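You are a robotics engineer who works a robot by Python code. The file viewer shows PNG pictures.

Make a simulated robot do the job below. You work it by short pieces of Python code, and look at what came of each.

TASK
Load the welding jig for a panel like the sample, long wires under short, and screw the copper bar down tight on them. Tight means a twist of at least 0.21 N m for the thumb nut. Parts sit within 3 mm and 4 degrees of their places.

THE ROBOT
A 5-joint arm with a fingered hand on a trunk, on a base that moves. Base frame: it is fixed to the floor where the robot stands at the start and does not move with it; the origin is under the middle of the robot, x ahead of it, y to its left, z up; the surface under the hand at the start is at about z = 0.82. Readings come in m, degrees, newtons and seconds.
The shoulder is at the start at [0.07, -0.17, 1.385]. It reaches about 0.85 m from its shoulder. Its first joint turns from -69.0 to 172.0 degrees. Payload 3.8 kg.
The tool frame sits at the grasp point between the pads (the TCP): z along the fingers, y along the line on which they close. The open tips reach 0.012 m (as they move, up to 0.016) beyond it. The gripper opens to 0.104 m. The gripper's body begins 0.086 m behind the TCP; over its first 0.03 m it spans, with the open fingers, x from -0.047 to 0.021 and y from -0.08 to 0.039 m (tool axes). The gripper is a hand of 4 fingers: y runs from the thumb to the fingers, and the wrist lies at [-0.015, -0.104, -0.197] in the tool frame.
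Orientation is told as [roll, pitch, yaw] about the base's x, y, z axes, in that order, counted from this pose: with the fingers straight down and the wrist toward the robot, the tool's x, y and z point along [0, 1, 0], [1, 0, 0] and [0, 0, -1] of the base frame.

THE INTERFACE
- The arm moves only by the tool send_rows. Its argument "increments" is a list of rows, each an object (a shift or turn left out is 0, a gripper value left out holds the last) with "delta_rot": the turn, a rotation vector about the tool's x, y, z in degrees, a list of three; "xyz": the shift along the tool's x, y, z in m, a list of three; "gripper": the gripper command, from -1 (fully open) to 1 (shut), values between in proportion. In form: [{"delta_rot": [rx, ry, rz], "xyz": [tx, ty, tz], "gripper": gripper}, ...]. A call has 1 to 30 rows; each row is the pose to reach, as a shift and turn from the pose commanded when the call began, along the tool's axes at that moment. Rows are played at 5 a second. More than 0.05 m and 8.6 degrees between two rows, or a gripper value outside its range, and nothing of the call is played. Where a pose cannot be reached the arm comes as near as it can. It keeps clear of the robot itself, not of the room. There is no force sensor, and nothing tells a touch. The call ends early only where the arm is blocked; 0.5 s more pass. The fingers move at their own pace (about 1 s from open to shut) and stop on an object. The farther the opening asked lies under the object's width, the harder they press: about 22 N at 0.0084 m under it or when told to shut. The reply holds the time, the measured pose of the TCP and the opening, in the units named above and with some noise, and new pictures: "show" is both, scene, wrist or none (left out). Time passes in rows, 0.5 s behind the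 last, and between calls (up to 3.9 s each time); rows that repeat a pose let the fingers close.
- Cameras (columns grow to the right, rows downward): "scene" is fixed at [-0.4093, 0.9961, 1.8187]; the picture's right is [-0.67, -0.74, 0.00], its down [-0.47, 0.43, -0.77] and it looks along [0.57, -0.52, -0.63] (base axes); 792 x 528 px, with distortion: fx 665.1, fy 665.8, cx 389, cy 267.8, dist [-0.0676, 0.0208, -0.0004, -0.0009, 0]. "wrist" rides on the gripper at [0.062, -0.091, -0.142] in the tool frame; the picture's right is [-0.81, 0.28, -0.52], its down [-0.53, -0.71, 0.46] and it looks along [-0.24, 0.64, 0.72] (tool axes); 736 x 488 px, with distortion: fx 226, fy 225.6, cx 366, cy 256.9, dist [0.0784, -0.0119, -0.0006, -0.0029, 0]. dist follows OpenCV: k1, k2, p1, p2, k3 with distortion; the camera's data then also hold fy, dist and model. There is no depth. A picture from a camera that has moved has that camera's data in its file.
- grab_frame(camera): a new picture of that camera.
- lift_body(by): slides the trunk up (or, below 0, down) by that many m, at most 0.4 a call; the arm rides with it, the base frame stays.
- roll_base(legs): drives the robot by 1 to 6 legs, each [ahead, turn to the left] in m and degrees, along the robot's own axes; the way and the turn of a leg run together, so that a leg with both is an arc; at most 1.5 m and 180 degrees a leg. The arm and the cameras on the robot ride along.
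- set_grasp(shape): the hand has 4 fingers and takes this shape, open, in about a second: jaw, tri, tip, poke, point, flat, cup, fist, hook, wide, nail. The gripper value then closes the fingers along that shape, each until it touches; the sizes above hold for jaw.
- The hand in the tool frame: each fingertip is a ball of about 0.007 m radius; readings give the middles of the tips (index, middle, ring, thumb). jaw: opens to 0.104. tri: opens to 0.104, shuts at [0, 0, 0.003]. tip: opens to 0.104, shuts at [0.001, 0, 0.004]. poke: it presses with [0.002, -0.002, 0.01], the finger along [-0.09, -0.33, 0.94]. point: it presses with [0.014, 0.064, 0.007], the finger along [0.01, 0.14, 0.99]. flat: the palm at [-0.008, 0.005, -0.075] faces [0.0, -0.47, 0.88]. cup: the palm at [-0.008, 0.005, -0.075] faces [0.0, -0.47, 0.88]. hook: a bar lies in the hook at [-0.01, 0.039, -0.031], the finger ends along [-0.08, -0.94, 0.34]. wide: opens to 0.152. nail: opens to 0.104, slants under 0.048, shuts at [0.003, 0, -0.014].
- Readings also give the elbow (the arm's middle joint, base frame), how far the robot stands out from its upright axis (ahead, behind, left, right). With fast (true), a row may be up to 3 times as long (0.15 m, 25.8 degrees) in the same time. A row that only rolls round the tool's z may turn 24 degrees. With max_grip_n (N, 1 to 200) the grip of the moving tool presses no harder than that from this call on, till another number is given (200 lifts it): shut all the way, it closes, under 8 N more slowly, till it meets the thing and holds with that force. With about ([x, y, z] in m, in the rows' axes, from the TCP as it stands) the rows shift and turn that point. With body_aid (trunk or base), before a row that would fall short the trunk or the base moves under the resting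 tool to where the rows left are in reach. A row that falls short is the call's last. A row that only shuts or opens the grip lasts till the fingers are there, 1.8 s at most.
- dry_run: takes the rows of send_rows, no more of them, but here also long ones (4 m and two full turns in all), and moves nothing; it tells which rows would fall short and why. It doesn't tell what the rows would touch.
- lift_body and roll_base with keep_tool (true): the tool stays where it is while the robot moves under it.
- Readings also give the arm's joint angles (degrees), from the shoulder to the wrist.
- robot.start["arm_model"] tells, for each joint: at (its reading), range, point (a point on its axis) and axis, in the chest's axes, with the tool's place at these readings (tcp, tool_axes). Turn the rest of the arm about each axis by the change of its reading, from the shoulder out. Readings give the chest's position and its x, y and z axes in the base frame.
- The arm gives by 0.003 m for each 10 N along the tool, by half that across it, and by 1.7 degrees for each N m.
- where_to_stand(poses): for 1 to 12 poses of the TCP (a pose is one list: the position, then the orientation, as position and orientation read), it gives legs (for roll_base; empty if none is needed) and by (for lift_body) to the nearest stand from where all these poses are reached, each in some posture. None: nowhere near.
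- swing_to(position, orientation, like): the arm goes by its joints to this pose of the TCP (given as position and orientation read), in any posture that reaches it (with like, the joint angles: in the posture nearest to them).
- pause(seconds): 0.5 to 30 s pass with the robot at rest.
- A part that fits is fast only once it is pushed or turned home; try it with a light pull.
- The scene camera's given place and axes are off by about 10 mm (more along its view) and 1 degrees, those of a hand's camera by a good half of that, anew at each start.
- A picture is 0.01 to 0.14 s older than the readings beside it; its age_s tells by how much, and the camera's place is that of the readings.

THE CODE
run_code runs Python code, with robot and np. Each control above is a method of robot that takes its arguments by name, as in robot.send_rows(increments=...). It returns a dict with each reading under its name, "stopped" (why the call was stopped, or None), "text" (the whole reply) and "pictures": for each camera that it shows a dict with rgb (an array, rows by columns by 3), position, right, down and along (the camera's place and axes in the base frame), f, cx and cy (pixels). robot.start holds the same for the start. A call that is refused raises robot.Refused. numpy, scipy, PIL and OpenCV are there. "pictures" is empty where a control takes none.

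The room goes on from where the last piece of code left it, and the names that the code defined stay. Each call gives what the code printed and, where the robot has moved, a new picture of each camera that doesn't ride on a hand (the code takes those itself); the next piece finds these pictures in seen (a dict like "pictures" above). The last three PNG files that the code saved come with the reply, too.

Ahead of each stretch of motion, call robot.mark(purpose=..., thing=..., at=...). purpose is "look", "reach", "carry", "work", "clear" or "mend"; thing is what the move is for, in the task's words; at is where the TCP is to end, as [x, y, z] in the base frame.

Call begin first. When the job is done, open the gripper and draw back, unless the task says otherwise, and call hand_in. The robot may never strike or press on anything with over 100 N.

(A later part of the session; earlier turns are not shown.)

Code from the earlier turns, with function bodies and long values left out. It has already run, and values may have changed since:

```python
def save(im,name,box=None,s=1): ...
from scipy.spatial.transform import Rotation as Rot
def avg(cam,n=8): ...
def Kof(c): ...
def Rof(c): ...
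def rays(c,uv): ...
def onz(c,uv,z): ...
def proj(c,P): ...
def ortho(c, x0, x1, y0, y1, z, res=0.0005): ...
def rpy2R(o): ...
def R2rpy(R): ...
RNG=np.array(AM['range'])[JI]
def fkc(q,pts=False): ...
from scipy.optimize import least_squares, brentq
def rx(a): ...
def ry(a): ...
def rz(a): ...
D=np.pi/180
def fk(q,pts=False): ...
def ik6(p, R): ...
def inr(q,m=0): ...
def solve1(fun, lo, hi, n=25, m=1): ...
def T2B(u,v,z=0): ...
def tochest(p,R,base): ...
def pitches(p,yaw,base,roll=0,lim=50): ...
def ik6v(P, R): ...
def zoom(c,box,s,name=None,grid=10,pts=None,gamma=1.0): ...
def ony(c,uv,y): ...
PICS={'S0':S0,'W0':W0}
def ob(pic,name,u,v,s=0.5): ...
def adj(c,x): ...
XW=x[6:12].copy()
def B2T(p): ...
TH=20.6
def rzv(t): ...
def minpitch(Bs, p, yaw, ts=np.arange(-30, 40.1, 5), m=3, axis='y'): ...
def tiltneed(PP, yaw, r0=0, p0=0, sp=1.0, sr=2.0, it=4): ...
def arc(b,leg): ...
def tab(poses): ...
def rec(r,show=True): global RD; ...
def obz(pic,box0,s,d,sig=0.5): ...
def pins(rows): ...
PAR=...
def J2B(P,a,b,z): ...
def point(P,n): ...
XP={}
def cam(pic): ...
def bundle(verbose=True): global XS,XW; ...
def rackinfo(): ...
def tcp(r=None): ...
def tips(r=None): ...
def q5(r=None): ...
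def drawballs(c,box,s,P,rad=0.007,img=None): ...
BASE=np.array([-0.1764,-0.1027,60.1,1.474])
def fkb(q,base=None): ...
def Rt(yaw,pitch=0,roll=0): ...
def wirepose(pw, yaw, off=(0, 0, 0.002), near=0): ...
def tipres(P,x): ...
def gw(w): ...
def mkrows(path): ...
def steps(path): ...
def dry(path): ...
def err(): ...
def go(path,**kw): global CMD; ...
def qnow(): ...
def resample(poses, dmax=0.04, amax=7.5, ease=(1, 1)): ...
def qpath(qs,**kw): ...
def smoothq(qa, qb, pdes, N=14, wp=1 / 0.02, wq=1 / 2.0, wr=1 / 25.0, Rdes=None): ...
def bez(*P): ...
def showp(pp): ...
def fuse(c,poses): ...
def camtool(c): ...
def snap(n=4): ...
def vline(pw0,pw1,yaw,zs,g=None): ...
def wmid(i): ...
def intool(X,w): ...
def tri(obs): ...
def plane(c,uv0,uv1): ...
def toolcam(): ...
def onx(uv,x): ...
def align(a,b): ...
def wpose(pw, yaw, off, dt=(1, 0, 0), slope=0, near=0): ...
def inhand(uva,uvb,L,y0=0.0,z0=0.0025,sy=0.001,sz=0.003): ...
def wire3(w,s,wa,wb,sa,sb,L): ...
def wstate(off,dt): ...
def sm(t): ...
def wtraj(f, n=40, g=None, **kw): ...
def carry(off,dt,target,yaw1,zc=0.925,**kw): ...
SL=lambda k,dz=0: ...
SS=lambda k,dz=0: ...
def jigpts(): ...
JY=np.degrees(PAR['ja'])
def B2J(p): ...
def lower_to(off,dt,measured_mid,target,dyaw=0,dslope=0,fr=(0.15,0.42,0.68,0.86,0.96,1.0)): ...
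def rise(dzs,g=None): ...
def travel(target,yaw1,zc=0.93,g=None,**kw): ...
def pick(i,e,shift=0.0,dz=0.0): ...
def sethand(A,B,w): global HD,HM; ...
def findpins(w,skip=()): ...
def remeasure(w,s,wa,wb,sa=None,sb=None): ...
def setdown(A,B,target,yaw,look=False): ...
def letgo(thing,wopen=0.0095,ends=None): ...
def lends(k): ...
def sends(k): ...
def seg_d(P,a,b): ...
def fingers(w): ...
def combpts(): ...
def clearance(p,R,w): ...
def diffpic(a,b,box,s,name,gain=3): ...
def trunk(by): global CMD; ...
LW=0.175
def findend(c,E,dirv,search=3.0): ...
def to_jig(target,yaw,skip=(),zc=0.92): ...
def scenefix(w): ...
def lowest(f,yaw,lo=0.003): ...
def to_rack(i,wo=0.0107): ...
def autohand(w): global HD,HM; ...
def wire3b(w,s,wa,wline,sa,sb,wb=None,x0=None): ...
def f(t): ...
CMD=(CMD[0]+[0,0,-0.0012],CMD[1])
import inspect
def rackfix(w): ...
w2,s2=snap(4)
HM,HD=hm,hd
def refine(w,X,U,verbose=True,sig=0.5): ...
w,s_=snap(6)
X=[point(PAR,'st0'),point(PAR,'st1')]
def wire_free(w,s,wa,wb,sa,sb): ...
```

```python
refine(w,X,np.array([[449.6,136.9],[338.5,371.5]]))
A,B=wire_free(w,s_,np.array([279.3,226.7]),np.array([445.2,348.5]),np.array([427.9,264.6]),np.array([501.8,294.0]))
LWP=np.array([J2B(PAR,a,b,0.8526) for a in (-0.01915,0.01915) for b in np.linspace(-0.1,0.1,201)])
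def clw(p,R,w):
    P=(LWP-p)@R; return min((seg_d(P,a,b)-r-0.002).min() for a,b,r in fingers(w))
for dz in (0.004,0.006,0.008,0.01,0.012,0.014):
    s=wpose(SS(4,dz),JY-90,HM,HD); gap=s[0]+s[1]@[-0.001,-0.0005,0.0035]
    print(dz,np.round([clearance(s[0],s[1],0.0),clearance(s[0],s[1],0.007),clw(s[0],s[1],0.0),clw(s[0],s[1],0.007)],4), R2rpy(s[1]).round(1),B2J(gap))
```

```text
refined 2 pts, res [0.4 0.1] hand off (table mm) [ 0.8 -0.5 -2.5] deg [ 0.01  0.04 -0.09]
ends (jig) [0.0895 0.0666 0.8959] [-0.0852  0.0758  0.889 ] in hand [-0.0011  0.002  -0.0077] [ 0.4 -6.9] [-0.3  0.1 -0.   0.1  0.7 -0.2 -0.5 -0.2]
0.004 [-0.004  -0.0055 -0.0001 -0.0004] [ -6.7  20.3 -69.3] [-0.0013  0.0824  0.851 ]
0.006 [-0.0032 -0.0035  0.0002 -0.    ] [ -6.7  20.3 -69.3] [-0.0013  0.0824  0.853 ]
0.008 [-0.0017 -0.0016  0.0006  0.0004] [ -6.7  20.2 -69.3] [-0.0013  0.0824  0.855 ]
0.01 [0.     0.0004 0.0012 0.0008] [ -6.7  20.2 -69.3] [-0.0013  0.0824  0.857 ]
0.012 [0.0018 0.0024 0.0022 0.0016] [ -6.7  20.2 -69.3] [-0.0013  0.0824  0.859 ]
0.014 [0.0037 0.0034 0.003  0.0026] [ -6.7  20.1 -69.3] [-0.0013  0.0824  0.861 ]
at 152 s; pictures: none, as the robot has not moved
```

```python
tg=SS(4,0.0115)+T2B(0,-0.0005,0)
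robot.mark(purpose='carry',thing='short wire',at=np.array(tg).tolist())
setdown(A,B,tg,JY-90,look=False)
w,s_=snap(6)
p,R=camtool(PICS[w]); E=[p+R@(HM+HD*LW/2),p+R@(HM-HD*LW/2)]
zoom(PICS[w],(230,170,490,400),5,'a.png',10,proj(cam(w),E+[point(PAR,'st1')])); zoom(PICS[s_],(410,250,520,320),12,'b.png',5,proj(cam(s_),E))
```

```text
dyaw 3.02 dslope -2.28
stopped: None | t 153.1 pos [0.3046, 0.1555, 0.8637] ori [-6.8, 20.1, -69.5] w 0.0 q [20.3, 11.6, 0.0, 61.9, 0.0, -96.9, 120.8] base [-0.1758, -0.1022, 60.3] chest [-0.1759, -0.1021, 1.4519]
  off (mm) [ 1.4  0.3 -0.4] deg [-0.1   0.08 -0.28] tips [[0.008, 0.0056, 0.0031], [-0.0088, 0.0055, 0.0032], [-0.0247, -0.0044, -0.0639], [0.0, -0.0036, 0.0018]]
   ["joints allow a turn about the tool's z of: [0.0, 0.0]"]
pictures 60
at 153 s; pictures: scene, a.png, b.png
```

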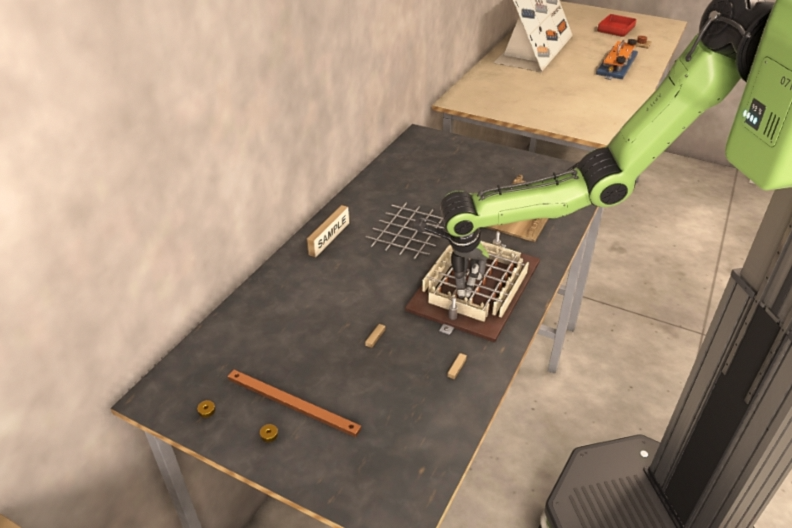

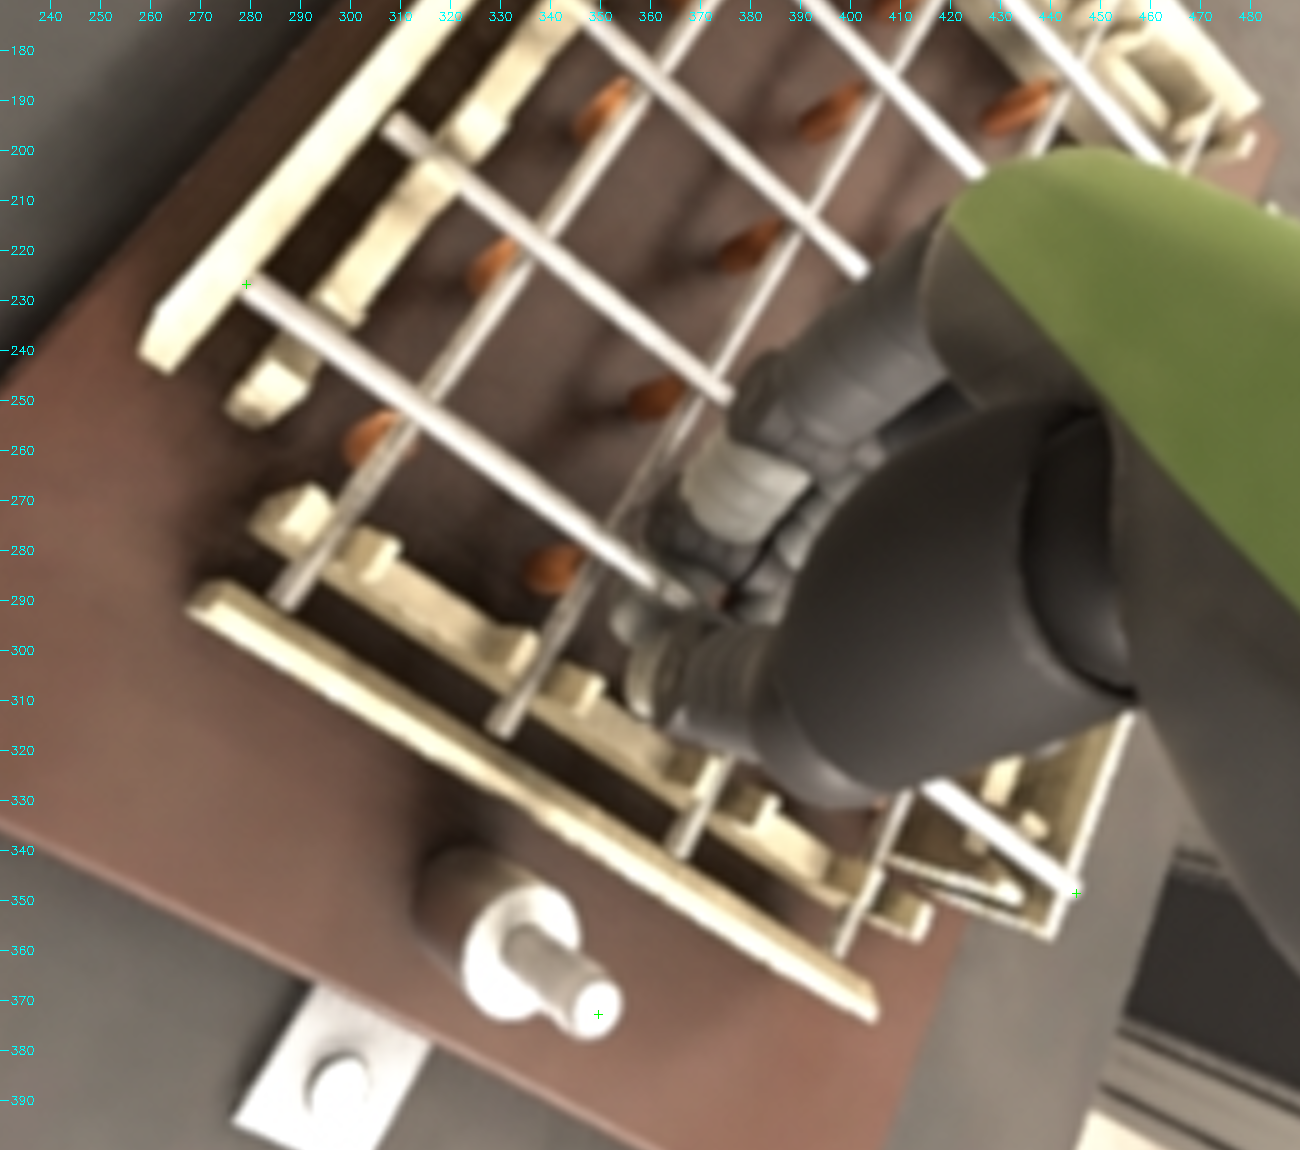

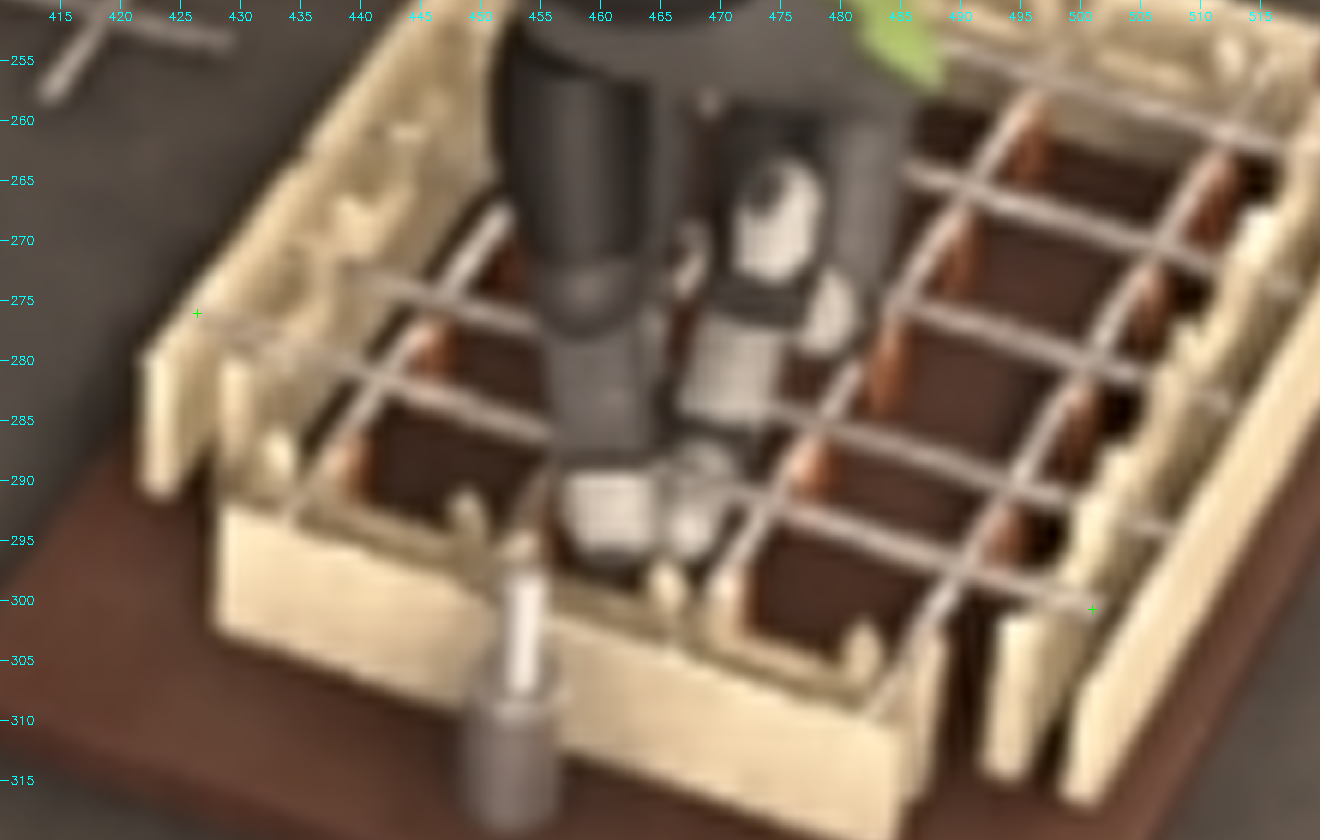

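```python
zoom(PICS[w],(405,310,465,370),14,'a.png',5,gamma=1.5); zoom(PICS[w],(260,205,320,265),14,'b.png',5,gamma=2.5)
refine(w,[point(PAR,'st1')],np.array([[349.6,371.7]]))
A,B=wire_free(w,s_,np.array([279.3,226.7]),np.array([445.2,348.5]),np.array([426.5,276.2]),np.array([501.3,300.6]))
p,R=camtool(adj(PICS[w],XP[w])); print(B2J(p+R@[-0.001,-0.0005,0.0035]), clearance(p,R,0), clw(p,R,0))
```

```text
refined 1 pts, res [0.1] hand off (table mm) [ 1.6 -0.1 -0.6] deg [-0.08  0.15 -0.26]
ends (jig) [0.0883 0.0759 0.87  ] [-0.0867  0.0764  0.8703] in hand [-0.0012  0.002  -0.0078] [ 0.4 -6.9] [ 0.   0.1  0.1  0.1 -0.2 -0.1 -0.3  0.3]
[-0.0004  0.0824  0.8604] 0.003029585773955302 0.0020241669146036463
at 153 s; pictures: a.png, b.png
```

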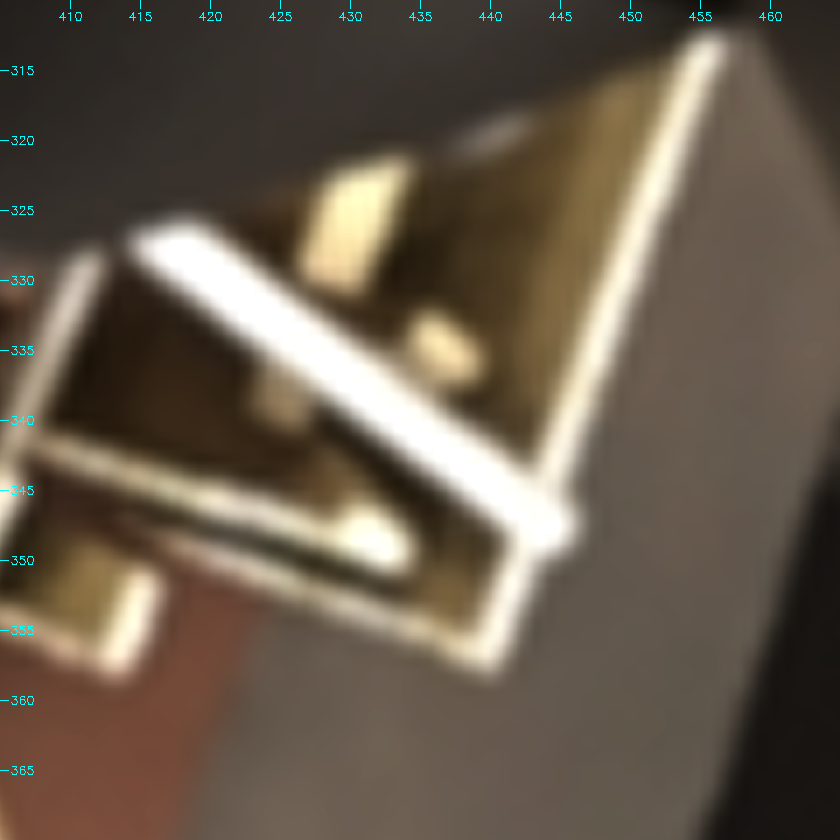

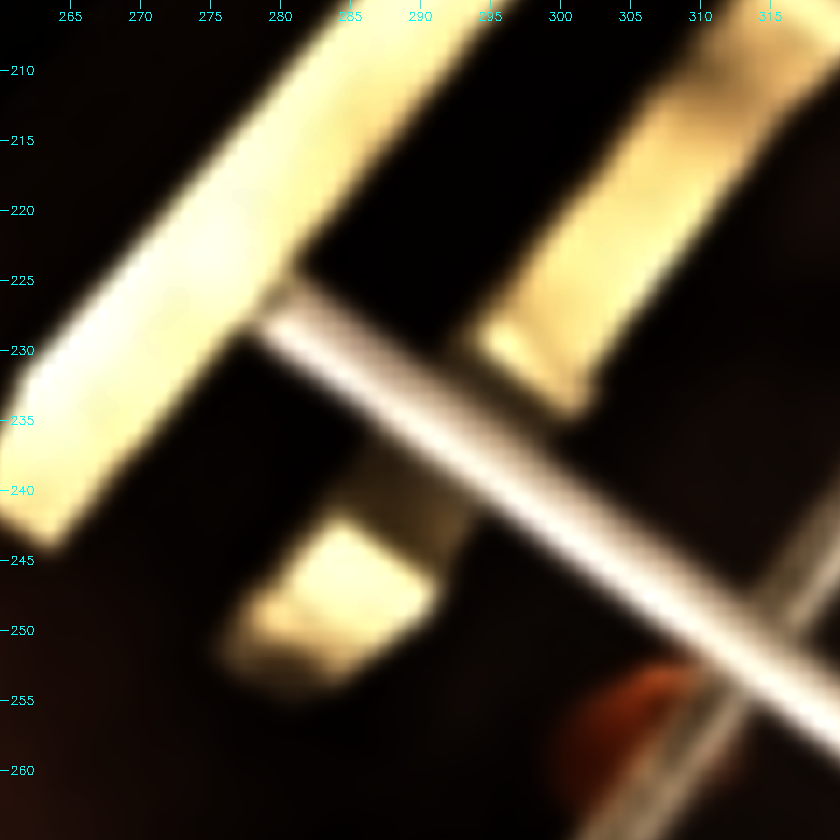

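```python
pw,y0,s0=wstate(HM,HD); near=R2rpy(rz(-TH*D)@CMD[1])[1]
def st(du,dv,dz,g=None):
    s=wpose(pw+T2B(du,dv,dz),y0,HM,HD,s0,near=near); return (s[0],s[1],g)
go([st(-0.0008,0,-0.0025)])
robot.mark(purpose='clear',thing='short wire',at=(CMD[0]+[0,0,0.035]).tolist())
path=[st(-0.0008,-0.002,-0.0025,gw(0.0095)),st(-0.0008,-0.005,-0.0015),st(-0.0008,-0.0065,0.003),st(-0.0008,-0.007,0.012),st(-0.0008,-0.007,0.024),st(-0.0008,-0.007,0.034)]
go(path); w,s_=snap(4)
zoom(PICS[w],(130,110,530,488),3.2,'a.png',20,proj(cam(w),sends(4))); zoom(PICS[s_],(400,215,550,345),9,'b.png',10)
```

```text
stopped: None | t 153.5 pos [0.3042, 0.155, 0.8618] ori [-6.8, 20.1, -69.5] w 0.0 q [20.2, 11.6, 0.0, 61.6, 0.0, -96.5, 120.8] base [-0.1758, -0.1022, 60.3] chest [-0.1759, -0.1023, 1.4519]
  off (mm) [1.7 0.  0.2] deg [-0.16  0.06 -0.28] tips [[0.008, 0.0056, 0.0031], [-0.0088, 0.0055, 0.0032], [-0.0247, -0.0044, -0.0639], [0.0, -0.0036, 0.0018]]
   ["joints allow a turn about the tool's z of: [0.0, 0.0]"]
stopped: None | t 155.1 pos [0.3063, 0.1492, 0.8979] ori [-6.7, 18.8, -69.2] w 0.0073 q [18.5, 12.8, 0.0, 71.4, 0.0, -105.1, 120.5] base [-0.1758, -0.1022, 60.3] chest [-0.1759, -0.1022, 1.4519]
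  off (mm) [ 1.3  0.9 -0. ] deg [-0.03 -0.01 -0.02] tips [[0.0084, 0.0125, 0.0044], [-0.0087, 0.0119, 0.0032], [-0.0253, -0.0074, -0.0564], [-0.0003, -0.0126, 0.0029]]
   ["joints allow a turn about the tool's z of: [0.0, 0.0]"]
pictures 61
at 155 s; pictures: scene, a.png, b.png
```

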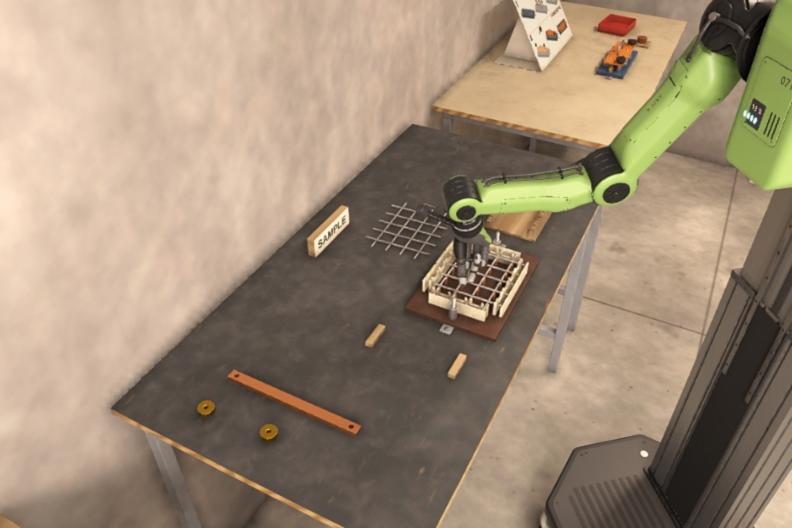

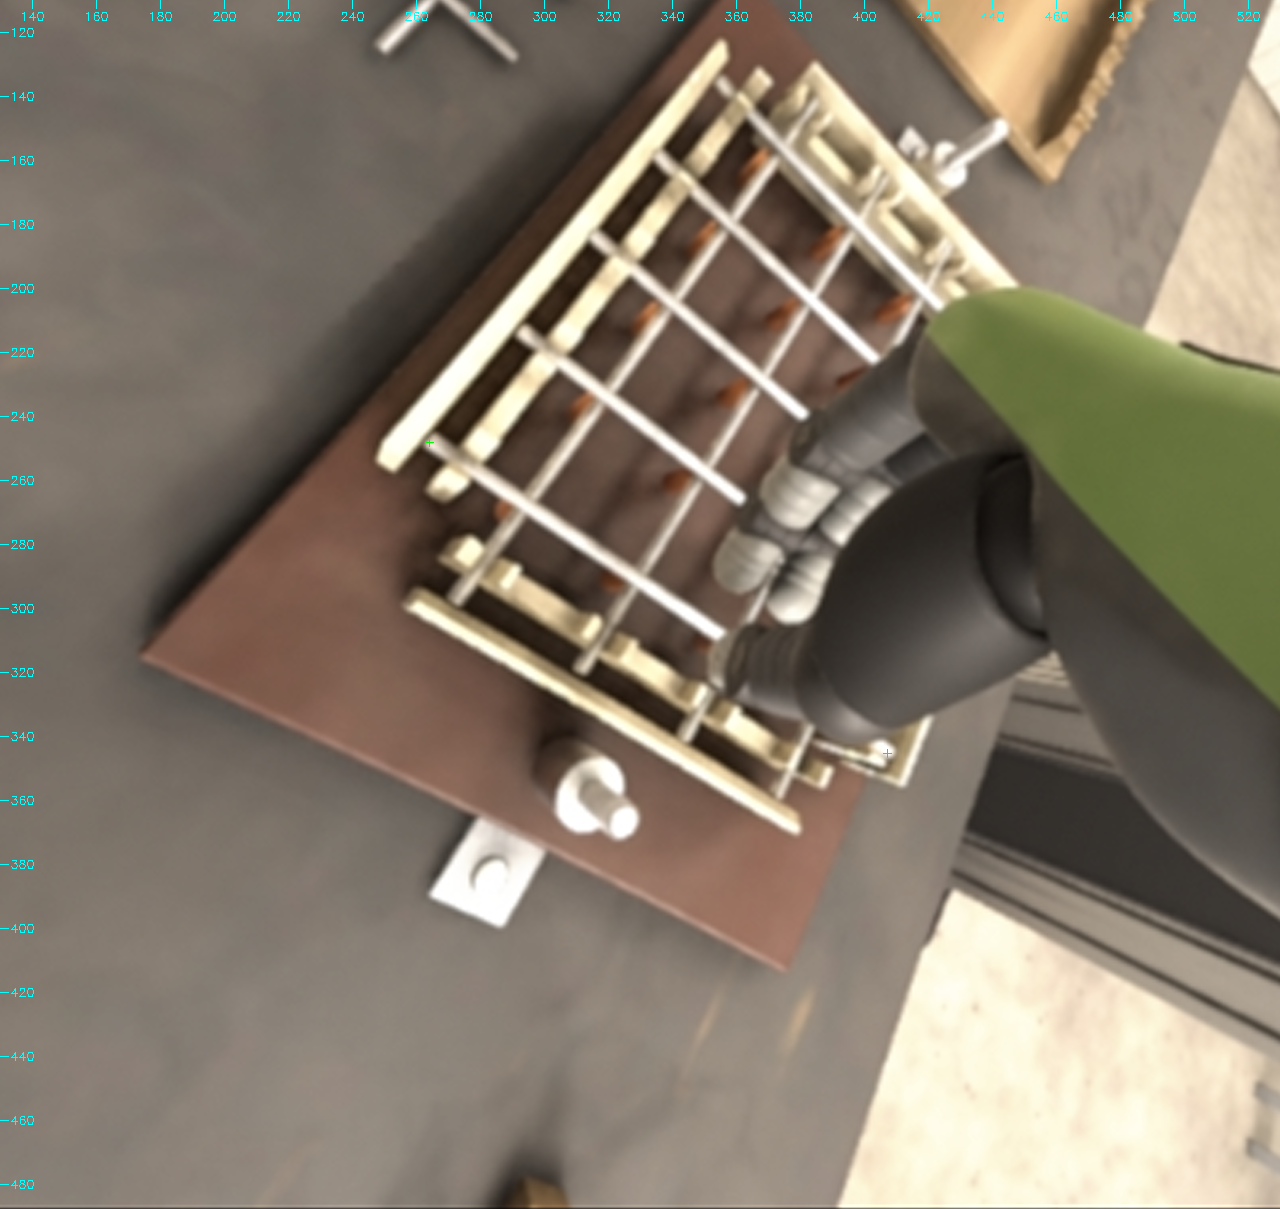

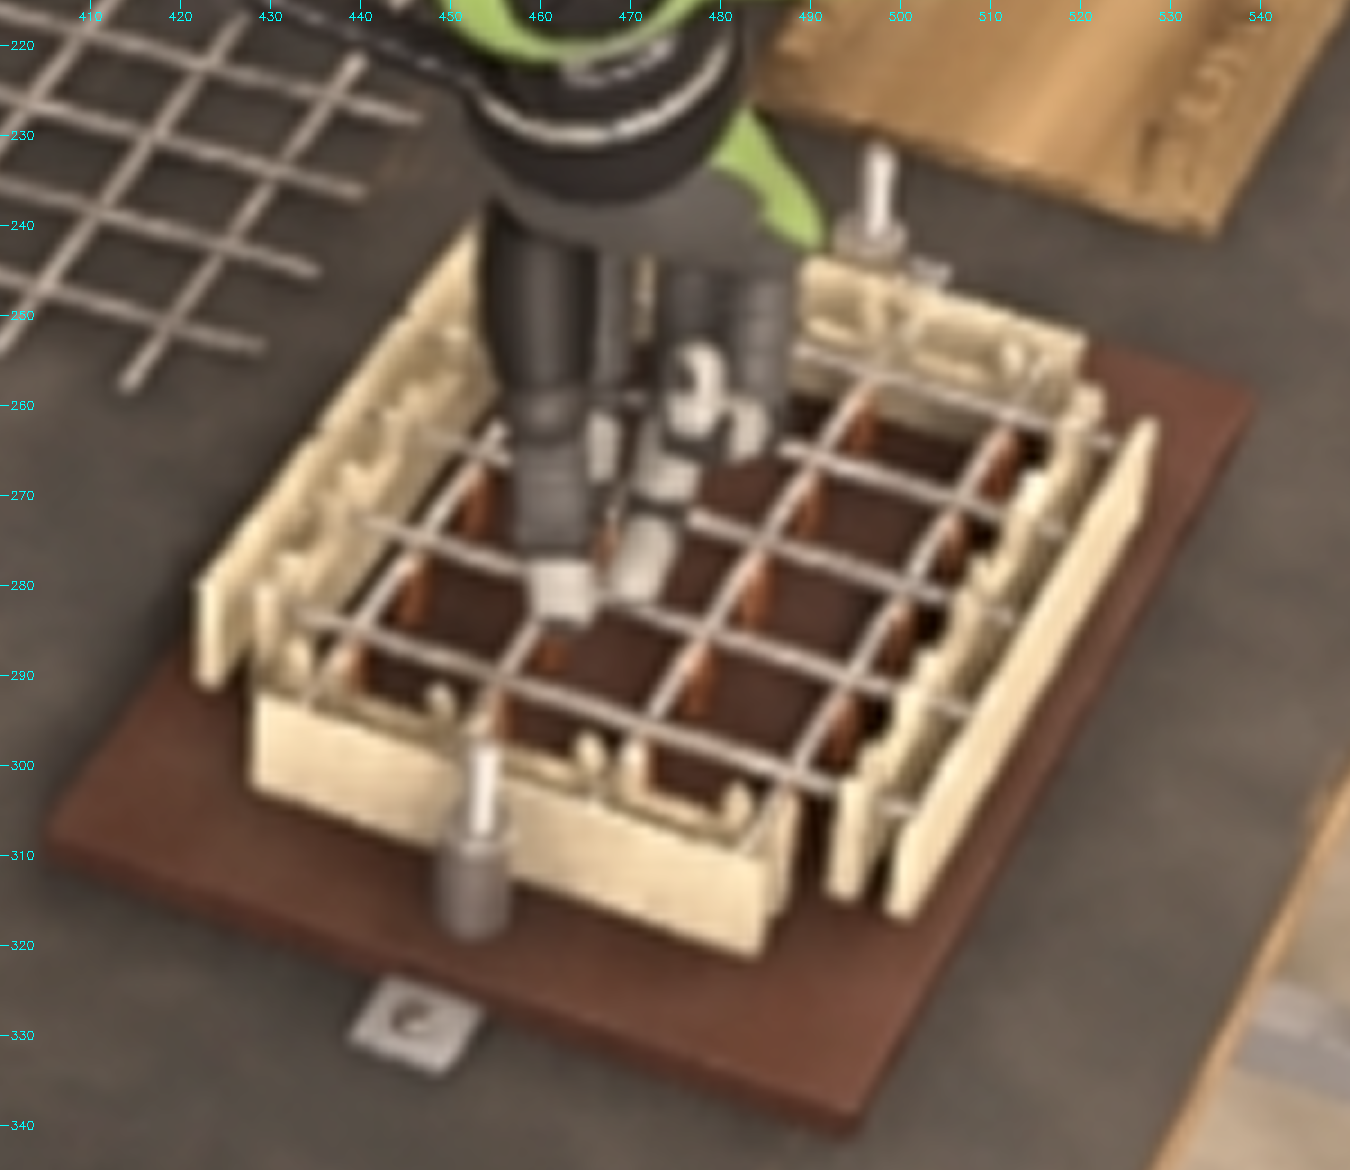

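```python
w,s_=snap(10)
zoom(PICS[s_],(185,355,375,450),7,'a.png',10,proj(cam(s_),[point(PAR,n) for n in ('h0','h1','n0','n1','b00','b01','b10','b11')]))
zoom(PICS[s_],(190,392,290,446),13,'b.png',5,gamma=0.8)
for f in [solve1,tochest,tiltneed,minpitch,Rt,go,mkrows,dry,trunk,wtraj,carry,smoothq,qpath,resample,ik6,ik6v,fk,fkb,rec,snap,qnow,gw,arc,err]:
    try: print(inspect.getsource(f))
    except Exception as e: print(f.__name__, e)
print(RNG,BASE)
```

```text
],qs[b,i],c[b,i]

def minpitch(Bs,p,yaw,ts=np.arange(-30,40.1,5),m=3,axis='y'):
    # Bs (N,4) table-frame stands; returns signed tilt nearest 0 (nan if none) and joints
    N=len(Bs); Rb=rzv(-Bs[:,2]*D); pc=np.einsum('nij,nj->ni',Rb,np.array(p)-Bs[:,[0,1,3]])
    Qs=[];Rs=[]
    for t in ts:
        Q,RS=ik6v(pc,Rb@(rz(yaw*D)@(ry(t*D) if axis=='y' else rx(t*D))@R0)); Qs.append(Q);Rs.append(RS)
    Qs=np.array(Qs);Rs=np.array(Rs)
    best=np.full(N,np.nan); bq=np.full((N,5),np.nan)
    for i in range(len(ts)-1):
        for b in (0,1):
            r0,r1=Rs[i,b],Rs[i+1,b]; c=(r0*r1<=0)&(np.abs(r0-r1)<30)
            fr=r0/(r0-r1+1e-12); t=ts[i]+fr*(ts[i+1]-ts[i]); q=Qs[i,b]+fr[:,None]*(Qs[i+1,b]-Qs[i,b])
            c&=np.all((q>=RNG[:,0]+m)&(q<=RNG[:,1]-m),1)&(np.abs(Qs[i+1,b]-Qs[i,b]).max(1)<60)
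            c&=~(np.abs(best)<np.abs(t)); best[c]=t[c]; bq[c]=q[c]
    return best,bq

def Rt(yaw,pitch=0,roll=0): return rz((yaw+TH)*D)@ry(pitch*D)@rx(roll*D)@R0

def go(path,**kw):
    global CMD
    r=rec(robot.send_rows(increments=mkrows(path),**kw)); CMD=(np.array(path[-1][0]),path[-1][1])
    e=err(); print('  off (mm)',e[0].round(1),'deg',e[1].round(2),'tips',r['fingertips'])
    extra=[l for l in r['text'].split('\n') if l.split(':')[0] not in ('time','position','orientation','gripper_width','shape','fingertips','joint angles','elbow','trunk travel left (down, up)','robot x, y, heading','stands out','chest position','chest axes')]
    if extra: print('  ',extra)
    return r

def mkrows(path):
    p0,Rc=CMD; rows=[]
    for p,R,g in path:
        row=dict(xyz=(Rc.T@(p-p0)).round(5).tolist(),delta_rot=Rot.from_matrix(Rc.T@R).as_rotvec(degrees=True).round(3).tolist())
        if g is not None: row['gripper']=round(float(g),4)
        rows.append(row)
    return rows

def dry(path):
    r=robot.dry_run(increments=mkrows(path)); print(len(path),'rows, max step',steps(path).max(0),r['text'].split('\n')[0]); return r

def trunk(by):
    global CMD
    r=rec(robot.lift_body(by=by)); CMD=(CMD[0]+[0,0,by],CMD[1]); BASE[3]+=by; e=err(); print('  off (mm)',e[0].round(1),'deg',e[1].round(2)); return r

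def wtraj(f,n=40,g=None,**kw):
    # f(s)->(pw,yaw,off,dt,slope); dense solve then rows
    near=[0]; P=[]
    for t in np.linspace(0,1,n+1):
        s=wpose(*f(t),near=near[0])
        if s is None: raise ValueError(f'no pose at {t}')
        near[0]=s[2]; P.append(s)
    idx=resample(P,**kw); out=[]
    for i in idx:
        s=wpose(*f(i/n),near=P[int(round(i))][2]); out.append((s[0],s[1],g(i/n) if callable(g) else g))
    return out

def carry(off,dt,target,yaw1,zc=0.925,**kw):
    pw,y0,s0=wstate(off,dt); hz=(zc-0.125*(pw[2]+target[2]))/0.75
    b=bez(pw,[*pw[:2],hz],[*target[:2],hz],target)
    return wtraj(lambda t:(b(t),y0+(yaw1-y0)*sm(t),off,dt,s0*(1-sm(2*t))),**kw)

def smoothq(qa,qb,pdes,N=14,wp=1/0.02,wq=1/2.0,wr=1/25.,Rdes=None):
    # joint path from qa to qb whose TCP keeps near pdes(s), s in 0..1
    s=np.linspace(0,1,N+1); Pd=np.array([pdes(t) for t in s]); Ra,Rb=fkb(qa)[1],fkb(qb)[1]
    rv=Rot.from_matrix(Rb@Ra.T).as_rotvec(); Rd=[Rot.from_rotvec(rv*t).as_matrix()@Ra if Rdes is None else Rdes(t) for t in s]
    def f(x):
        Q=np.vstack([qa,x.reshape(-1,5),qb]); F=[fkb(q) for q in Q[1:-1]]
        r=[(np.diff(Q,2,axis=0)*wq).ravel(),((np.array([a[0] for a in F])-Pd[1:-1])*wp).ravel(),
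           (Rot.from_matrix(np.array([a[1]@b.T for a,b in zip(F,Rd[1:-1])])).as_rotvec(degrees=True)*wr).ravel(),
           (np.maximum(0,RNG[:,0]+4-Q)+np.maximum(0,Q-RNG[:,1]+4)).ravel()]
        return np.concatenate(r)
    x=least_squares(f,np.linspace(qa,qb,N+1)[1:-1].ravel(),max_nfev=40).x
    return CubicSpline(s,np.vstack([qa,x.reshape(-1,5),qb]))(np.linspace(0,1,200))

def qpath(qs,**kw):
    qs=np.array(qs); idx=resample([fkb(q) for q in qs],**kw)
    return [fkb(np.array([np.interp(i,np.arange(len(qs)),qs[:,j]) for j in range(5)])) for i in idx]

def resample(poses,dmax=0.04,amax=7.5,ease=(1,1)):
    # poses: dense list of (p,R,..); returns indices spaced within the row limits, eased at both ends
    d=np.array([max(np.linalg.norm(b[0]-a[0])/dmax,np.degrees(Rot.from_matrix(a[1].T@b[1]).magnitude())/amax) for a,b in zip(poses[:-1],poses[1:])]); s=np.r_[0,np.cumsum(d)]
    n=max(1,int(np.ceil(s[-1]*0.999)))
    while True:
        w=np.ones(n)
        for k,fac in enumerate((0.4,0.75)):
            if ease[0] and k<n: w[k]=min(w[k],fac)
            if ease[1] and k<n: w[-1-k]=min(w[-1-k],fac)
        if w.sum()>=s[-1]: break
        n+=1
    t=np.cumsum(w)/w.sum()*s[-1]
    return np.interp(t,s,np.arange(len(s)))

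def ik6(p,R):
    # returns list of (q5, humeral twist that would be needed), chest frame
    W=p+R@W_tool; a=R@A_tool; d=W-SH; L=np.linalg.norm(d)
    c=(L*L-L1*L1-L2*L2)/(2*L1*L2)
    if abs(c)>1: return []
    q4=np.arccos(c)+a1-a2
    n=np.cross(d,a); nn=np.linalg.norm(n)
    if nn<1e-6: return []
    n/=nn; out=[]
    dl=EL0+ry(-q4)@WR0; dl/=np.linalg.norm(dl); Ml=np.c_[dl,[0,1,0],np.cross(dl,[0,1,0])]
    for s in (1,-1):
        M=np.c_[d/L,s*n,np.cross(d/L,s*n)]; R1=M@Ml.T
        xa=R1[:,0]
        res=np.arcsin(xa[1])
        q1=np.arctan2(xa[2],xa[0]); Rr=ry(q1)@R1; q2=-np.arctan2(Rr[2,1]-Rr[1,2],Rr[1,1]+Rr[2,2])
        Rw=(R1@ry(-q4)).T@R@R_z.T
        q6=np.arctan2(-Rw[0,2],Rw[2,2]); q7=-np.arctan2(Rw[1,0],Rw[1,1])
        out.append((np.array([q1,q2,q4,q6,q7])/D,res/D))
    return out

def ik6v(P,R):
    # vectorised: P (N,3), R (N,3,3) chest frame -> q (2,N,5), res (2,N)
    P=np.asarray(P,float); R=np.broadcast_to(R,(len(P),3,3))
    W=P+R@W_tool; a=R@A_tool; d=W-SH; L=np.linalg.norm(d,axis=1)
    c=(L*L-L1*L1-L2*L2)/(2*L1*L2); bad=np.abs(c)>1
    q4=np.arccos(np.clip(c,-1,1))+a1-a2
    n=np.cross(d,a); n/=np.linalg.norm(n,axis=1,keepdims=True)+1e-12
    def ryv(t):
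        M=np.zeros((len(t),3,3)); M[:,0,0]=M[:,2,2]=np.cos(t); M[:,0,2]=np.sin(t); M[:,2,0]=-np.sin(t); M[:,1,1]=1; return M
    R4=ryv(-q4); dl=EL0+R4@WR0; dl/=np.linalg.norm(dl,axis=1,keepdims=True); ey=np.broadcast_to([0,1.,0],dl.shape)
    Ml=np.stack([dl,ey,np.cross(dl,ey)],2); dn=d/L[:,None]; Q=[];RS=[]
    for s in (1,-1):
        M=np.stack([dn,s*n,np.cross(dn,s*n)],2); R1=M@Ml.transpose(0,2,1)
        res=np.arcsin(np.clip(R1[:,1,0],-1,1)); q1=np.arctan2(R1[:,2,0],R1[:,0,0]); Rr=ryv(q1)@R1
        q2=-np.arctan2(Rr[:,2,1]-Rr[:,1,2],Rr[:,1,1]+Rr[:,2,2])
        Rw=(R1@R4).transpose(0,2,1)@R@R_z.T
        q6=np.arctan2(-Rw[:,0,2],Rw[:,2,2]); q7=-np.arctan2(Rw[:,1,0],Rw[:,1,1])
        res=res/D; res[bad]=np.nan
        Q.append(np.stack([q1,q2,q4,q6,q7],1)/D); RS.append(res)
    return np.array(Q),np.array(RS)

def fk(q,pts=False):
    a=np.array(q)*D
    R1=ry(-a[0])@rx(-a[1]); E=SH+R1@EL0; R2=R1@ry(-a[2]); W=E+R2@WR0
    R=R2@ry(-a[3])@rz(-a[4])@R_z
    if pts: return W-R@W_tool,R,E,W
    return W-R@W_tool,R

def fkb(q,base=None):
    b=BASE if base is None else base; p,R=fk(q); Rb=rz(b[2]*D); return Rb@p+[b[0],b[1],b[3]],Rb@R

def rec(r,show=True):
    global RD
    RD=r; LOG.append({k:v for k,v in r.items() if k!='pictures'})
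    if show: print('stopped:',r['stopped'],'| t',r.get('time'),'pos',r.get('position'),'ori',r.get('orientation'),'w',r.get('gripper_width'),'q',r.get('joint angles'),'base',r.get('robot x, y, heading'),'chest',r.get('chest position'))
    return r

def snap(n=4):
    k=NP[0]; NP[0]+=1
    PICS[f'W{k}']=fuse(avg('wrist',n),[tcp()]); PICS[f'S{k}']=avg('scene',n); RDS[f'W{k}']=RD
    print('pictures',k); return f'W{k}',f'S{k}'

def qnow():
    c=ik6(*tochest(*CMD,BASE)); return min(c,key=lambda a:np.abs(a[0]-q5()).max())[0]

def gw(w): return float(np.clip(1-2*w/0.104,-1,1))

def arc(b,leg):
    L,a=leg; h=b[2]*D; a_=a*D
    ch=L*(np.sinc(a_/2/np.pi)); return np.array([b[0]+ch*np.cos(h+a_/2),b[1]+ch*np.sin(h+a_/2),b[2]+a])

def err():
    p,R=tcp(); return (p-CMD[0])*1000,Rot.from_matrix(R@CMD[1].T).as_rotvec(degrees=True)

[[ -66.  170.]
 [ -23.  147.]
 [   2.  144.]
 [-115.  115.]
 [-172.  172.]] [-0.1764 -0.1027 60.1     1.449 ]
at 155 s; pictures: a.png, b.png
```

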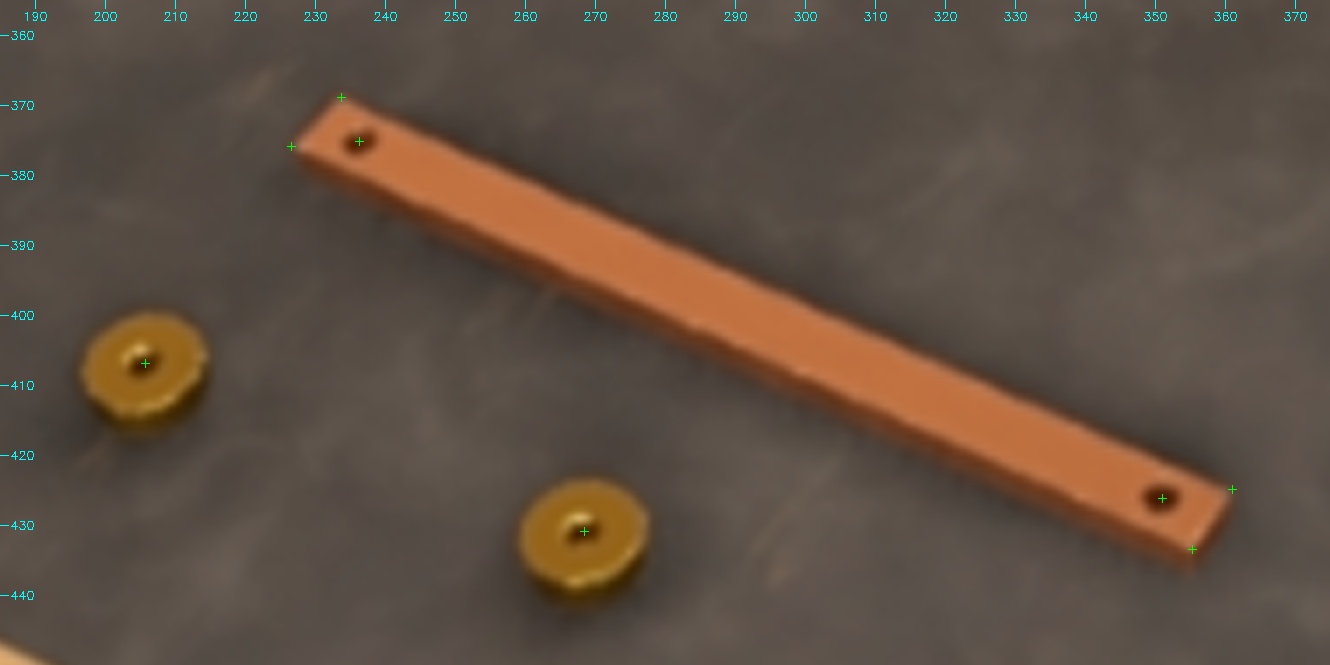

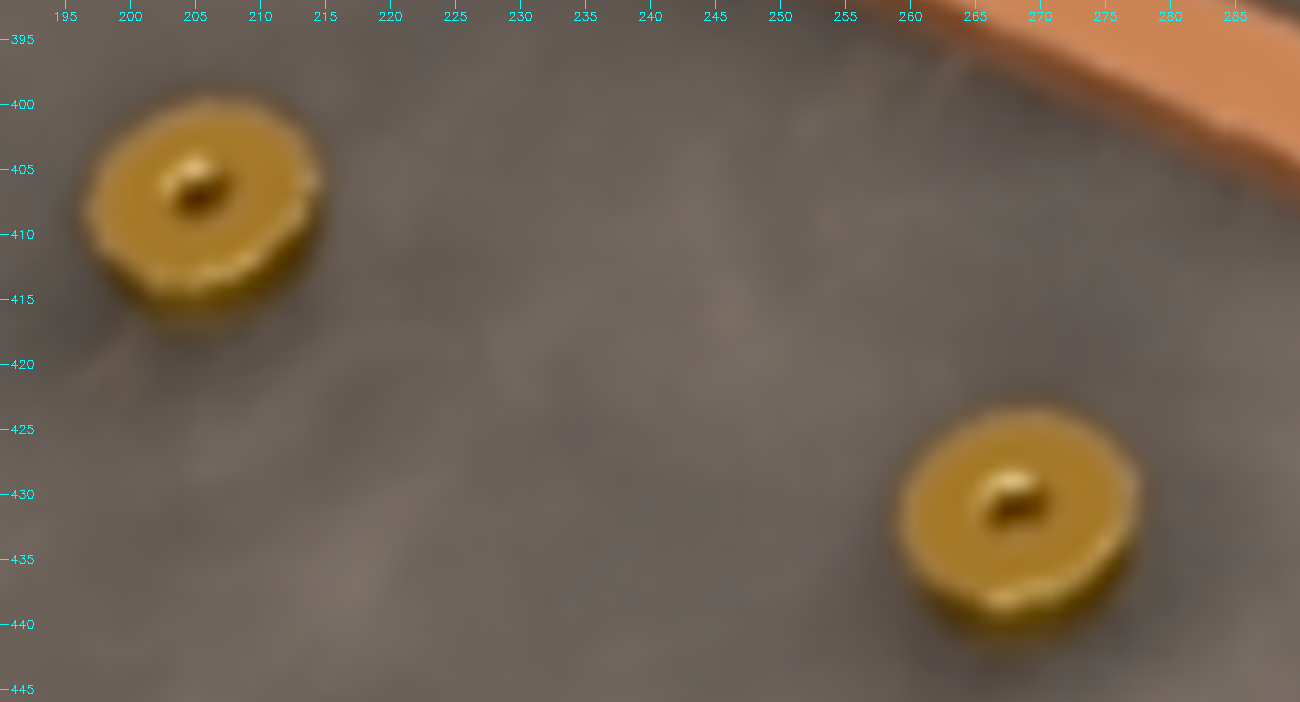

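```python
yaws=np.arange(-150,91,10)
def span(PP,lim=2.0):
    T=np.array([np.nan_to_num(np.hypot(*tiltneed(PP,y,sp=1,sr=1)[0].T),nan=99) for y in yaws]).T
    out=[]
    for t in T:
        ok=t<lim; best=(0,0,0); i=0
        while i<len(ok):
            if ok[i]:
                j=i
                while j+1<len(ok) and ok[j+1]: j+=1
                if j-i+1>best[0]: best=(j-i+1,yaws[i],yaws[j])
                i=j+1
            else: i+=1
        out.append(best)
    return out,T
xs=np.arange(0.12,0.5,0.04); ys=np.arange(-0.58,-0.27,0.03)
for dz in (0.42,0.46,0.50,0.54):
    PP=np.array([[x,y,-dz] for x in xs for y in ys]); o,T=span(PP,3.0)
    print('dz',dz); print('      '+' '.join(f'{y:9.2f}' for y in ys))
    for i,x in enumerate(xs): print(f'{x:5.2f} '+' '.join(f'{a[1]:4d}/{a[2]:4d}' if a[0] else '    -    ' for a in o[i*len(ys):(i+1)*len(ys)]))
```

```text
dz 0.42
          -0.58     -0.55     -0.52     -0.49     -0.46     -0.43     -0.40     -0.37     -0.34     -0.31     -0.28
 0.12     -         -         -         -         -         -         -         -         -         -         -    
 0.16     -         -         -         -         -         -         -         -         -         -         -    
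 0.20     -         -         -         -         -         -      -70/ -70  -90/ -90     -         -         -    
 0.24     -         -         -         -         -         -      -60/ -60  -80/ -50     -         -         -    
 0.28   40/  50     -         -         -         -         -      -90/ -80  -80/ -30  -60/ -20  -30/ -10  -10/  20
 0.32   30/  30   40/  50   50/  60   60/  60     -         -      -80/ -70  -80/ -50  -60/ -40   10/  20  -30/ -20
 0.36   10/  10   20/  20   30/  30   40/  40   40/  50  -90/ -80  -90/ -70  -70/ -50  -50/ -40  -40/ -30  -30/ -30
 0.40 -150/-130  -10/ -10 -110/-110  -30/ -20  -30/   0  -90/ -70  -80/ -60  -60/ -50  -50/ -40  -40/ -40  -30/ -30
 0.44 -130/-110 -140/-100 -120/ -90 -110/ -80  -90/ -80  -80/ -70  -70/ -60  -50/ -50  -50/ -40  -40/ -30  -30/ -30
 0.48 -100/ -90 -100/ -90  -90/ -80  -80/ -70  -80/ -70  -70/ -60  -60/ -50  -50/ -50  -40/ -40  -30/ -30  -30/ -30
dz 0.46
          -0.58     -0.55     -0.52     -0.49     -0.46     -0.43     -0.40     -0.37     -0.34     -0.31     -0.28
 0.12     -         -         -         -         -         -     -100/ -90 -110/-100     -         -         -    
 0.16     -         -         -         -         -      -80/ -80 -100/ -80 -100/-100     -         -         -    
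 0.20   40/  40     -         -         -         -      -80/ -70 -100/ -70 -100/-100     -         -         -    
 0.24   30/  40   40/  40     -         -         -      -70/ -70 -100/ -50     -         -         -      -10/  30
 0.28   20/  20   30/  30   40/  40   50/  50     -     -100/ -80 -100/ -60  -40/ -20  -30/  10  -30/   0  -20/ -10
 0.32    0/   0   10/  10   20/  20  -40/ -40  -30/ -30 -100/ -70 -100/ -50  -60/ -50  -40/ -30  -30/ -30  -20/ -20
 0.36     -         -         -     -110/-110 -110/ -80 -100/ -70  -70/ -50  -60/ -40  -40/ -40  -30/ -30  -30/ -30
 0.40 -150/-120 -150/-110 -130/-100 -120/ -90 -110/ -70  -80/ -60  -70/ -50  -50/ -50  -40/ -40  -30/ -30  -30/ -20
 0.44 -120/-100 -110/ -90 -110/ -80  -90/ -80  -80/ -70  -70/ -60  -60/ -50  -50/ -40  -40/ -40  -30/ -30  -30/ -20
 0.48  -90/ -80  -90/ -80  -80/ -70  -80/ -70  -70/ -60  -60/ -50  -50/ -50  -50/ -40  -40/ -40  -30/ -30  -20/ -20
dz 0.5
          -0.58     -0.55     -0.52     -0.49     -0.46     -0.43     -0.40     -0.37     -0.34     -0.31     -0.28
 0.12   30/  30     -         -         -      -90/ -90 -100/ -90 -110/-100 -120/-120     -         -         -    
 0.16   30/  30     -         -      -80/ -80  -90/ -80 -100/ -80 -110/-100 -120/-120     -         -         -    
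 0.20   20/  20   30/  30     -         -      -80/ -70 -100/ -80 -110/ -90     -         -       20/  30   10/  10
 0.24  -60/ -60  -60/ -60  -60/ -50  -60/ -50  -80/ -50 -110/ -70 -110/ -90   30/  30    0/  20  -10/  10  -10/   0
 0.28  -40/ -10  -40/ -30  -50/ -30  -50/ -30 -100/ -20 -110/  20  -40/  10  -40/   0  -30/ -10  -20/ -10  -20/ -10
 0.32     -         -         -         -     -120/ -70 -120/ -60  -60/ -40  -50/ -30  -30/ -30  -30/ -20  -20/ -20
 0.36     -         -     -130/-100 -130/ -80 -130/ -70  -80/ -50  -60/ -50  -50/ -40  -40/ -40     -      -20/ -20
 0.40 -150/-100 -150/ -90 -150/ -80 -150/ -70  -80/ -60  -70/ -50  -60/ -50  -50/ -40  -40/ -30  -30/ -30     -    
 0.44 -100/ -90 -100/ -80  -90/ -70  -80/ -70  -70/ -60  -60/ -50  -50/ -50  -40/ -40  -40/ -30  -30/ -30  -20/ -20
 0.48  -80/ -80  -80/ -70  -80/ -70  -70/ -60  -60/ -60  -60/ -50  -50/ -40  -40/ -40  -30/ -30  -30/ -30  -20/ -20
dz 0.54
          -0.58     -0.55     -0.52     -0.49     -0.46     -0.43     -0.40     -0.37     -0.34     -0.31     -0.28
 0.12  -80/ -80  -80/ -80  -90/ -90  -90/ -90 -100/ -90 -110/-100 -120/-110 -130/-130     -         -         -    
 0.16  -70/ -70   10/  20  -80/ -70  -90/ -80 -100/ -90 -110/-100 -120/-110 -130/-130   20/  20   10/  20   10/  10
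 0.20  -70/ -50  -70/ -60  -80/ -60  -90/ -80 -100/ -80 -120/ -90 -130/-110 -130/-130    0/  10    0/   0    0/   0
 0.24  -50/ -10  -60/ -10  -70/   0  -90/ -40 -110/ -70 -130/ -90 -130/-120  -10/   0  -10/   0  -10/ -10  -10/ -10
 0.28     -         -      -50/ -30 -110/ -70 -120/ -20  -60/ -20  -40/ -20  -30/ -20  -20/ -20  -20/ -10  -10/ -10
 0.32     -         -     -120/ -80 -130/ -60 -140/ -60  -60/ -40  -40/ -30  -30/ -30  -30/ -20  -20/ -20  -20/ -20
 0.36 -150/-110 -150/ -90 -150/ -80 -150/ -60  -80/ -50  -60/ -50  -50/ -50  -30/ -30  -30/ -30  -20/ -20  -20/ -20
 0.40 -120/ -90 -120/ -80 -100/ -70  -80/ -60  -70/ -50  -60/ -50  -50/ -40  -40/ -40  -30/ -30  -20/ -20  -20/ -20
 0.44  -90/ -80  -90/ -70  -80/ -70  -70/ -60  -60/ -50  -50/ -50  -50/ -40  -40/ -40  -30/ -30  -30/ -30  -20/ -20
 0.48  -80/ -70  -70/ -70  -70/ -60  -60/ -60  -60/ -50  -50/ -50  -40/ -40  -40/ -30  -30/ -30  -30/ -30  -20/ -20
at 155 s; pictures: none, as the robot has not moved
```

```python
BARC=B2T((point(PAR,'h0')+point(PAR,'h1'))/2); JC=B2T((point(PAR,'st0')+point(PAR,'st1'))/2)
N0,N1=B2T(point(PAR,'n0')),B2T(point(PAR,'n1')); print(BARC,JC,N0,N1,B2T(point(PAR,'st0')),B2T(point(PAR,'st1')))
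S0=np.r_[B2T([BASE[0],BASE[1],0])[:2],BASE[2]-TH]; print(S0)
us=np.arange(-0.2,0.021,0.02); vs=np.arange(-0.05,0.36,0.025); ps=np.arange(30,96,5.); zs=np.arange(1.2,1.48,0.03)
G=np.array(np.meshgrid(us,vs,ps,zs,indexing='ij')).reshape(4,-1).T
G=G[np.hypot(G[:,0]-0.19,G[:,1]-0.555)>0.38]; print(len(G))
ts=np.arange(-10,10.1,5)
pkA,qA=minpitch(G,[BARC[0],BARC[1],0.832],90,ts); pkB,qB=minpitch(G,[BARC[0],BARC[1],0.832],-90,ts); pl,qL=minpitch(G,[JC[0],JC[1],0.88],0,ts)
for name,pk in (('yaw90',pkA),('yaw-90',pkB)):
    ok=(np.abs(pk)<4)&(np.abs(pl)<4); print(name,(np.abs(pk)<4).sum(),ok.sum())
    for i in np.where(ok)[0][:60]: print(G[i].round(3),pk[i].round(1),pl[i].round(1),(qA if name=='yaw90' else qB)[i].round(0),qL[i].round(0))
```

```text
[0.5186 0.4355 0.8325] [ 0.3386 -0.0422  0.8853] [0.512  0.518  0.8387] [0.6476 0.5279 0.8387] [ 0.3378 -0.1723  0.8853] [0.3394 0.0879 0.8853]
[-0.2013 -0.0341 39.5   ]
24360
yaw90 190 3
[-0.2   0.25 95.    1.26] 1.9 2.3 [-54.  73.  32.  55.  77.] [156. 144.  81. -98. -72.]
[-0.2    0.275 90.     1.26 ] 0.6 -0.4 [-54.  76.  37.  53.  76.] [158. 141.  81. -98. -76.]
[-0.2    0.325 85.     1.26 ] -1.2 0.2 [-53.  76.  38.  55.  72.] [154. 139.  72. -95. -77.]
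yaw-90 247 0
at 155 s; pictures: none, as the robot has not moved
```

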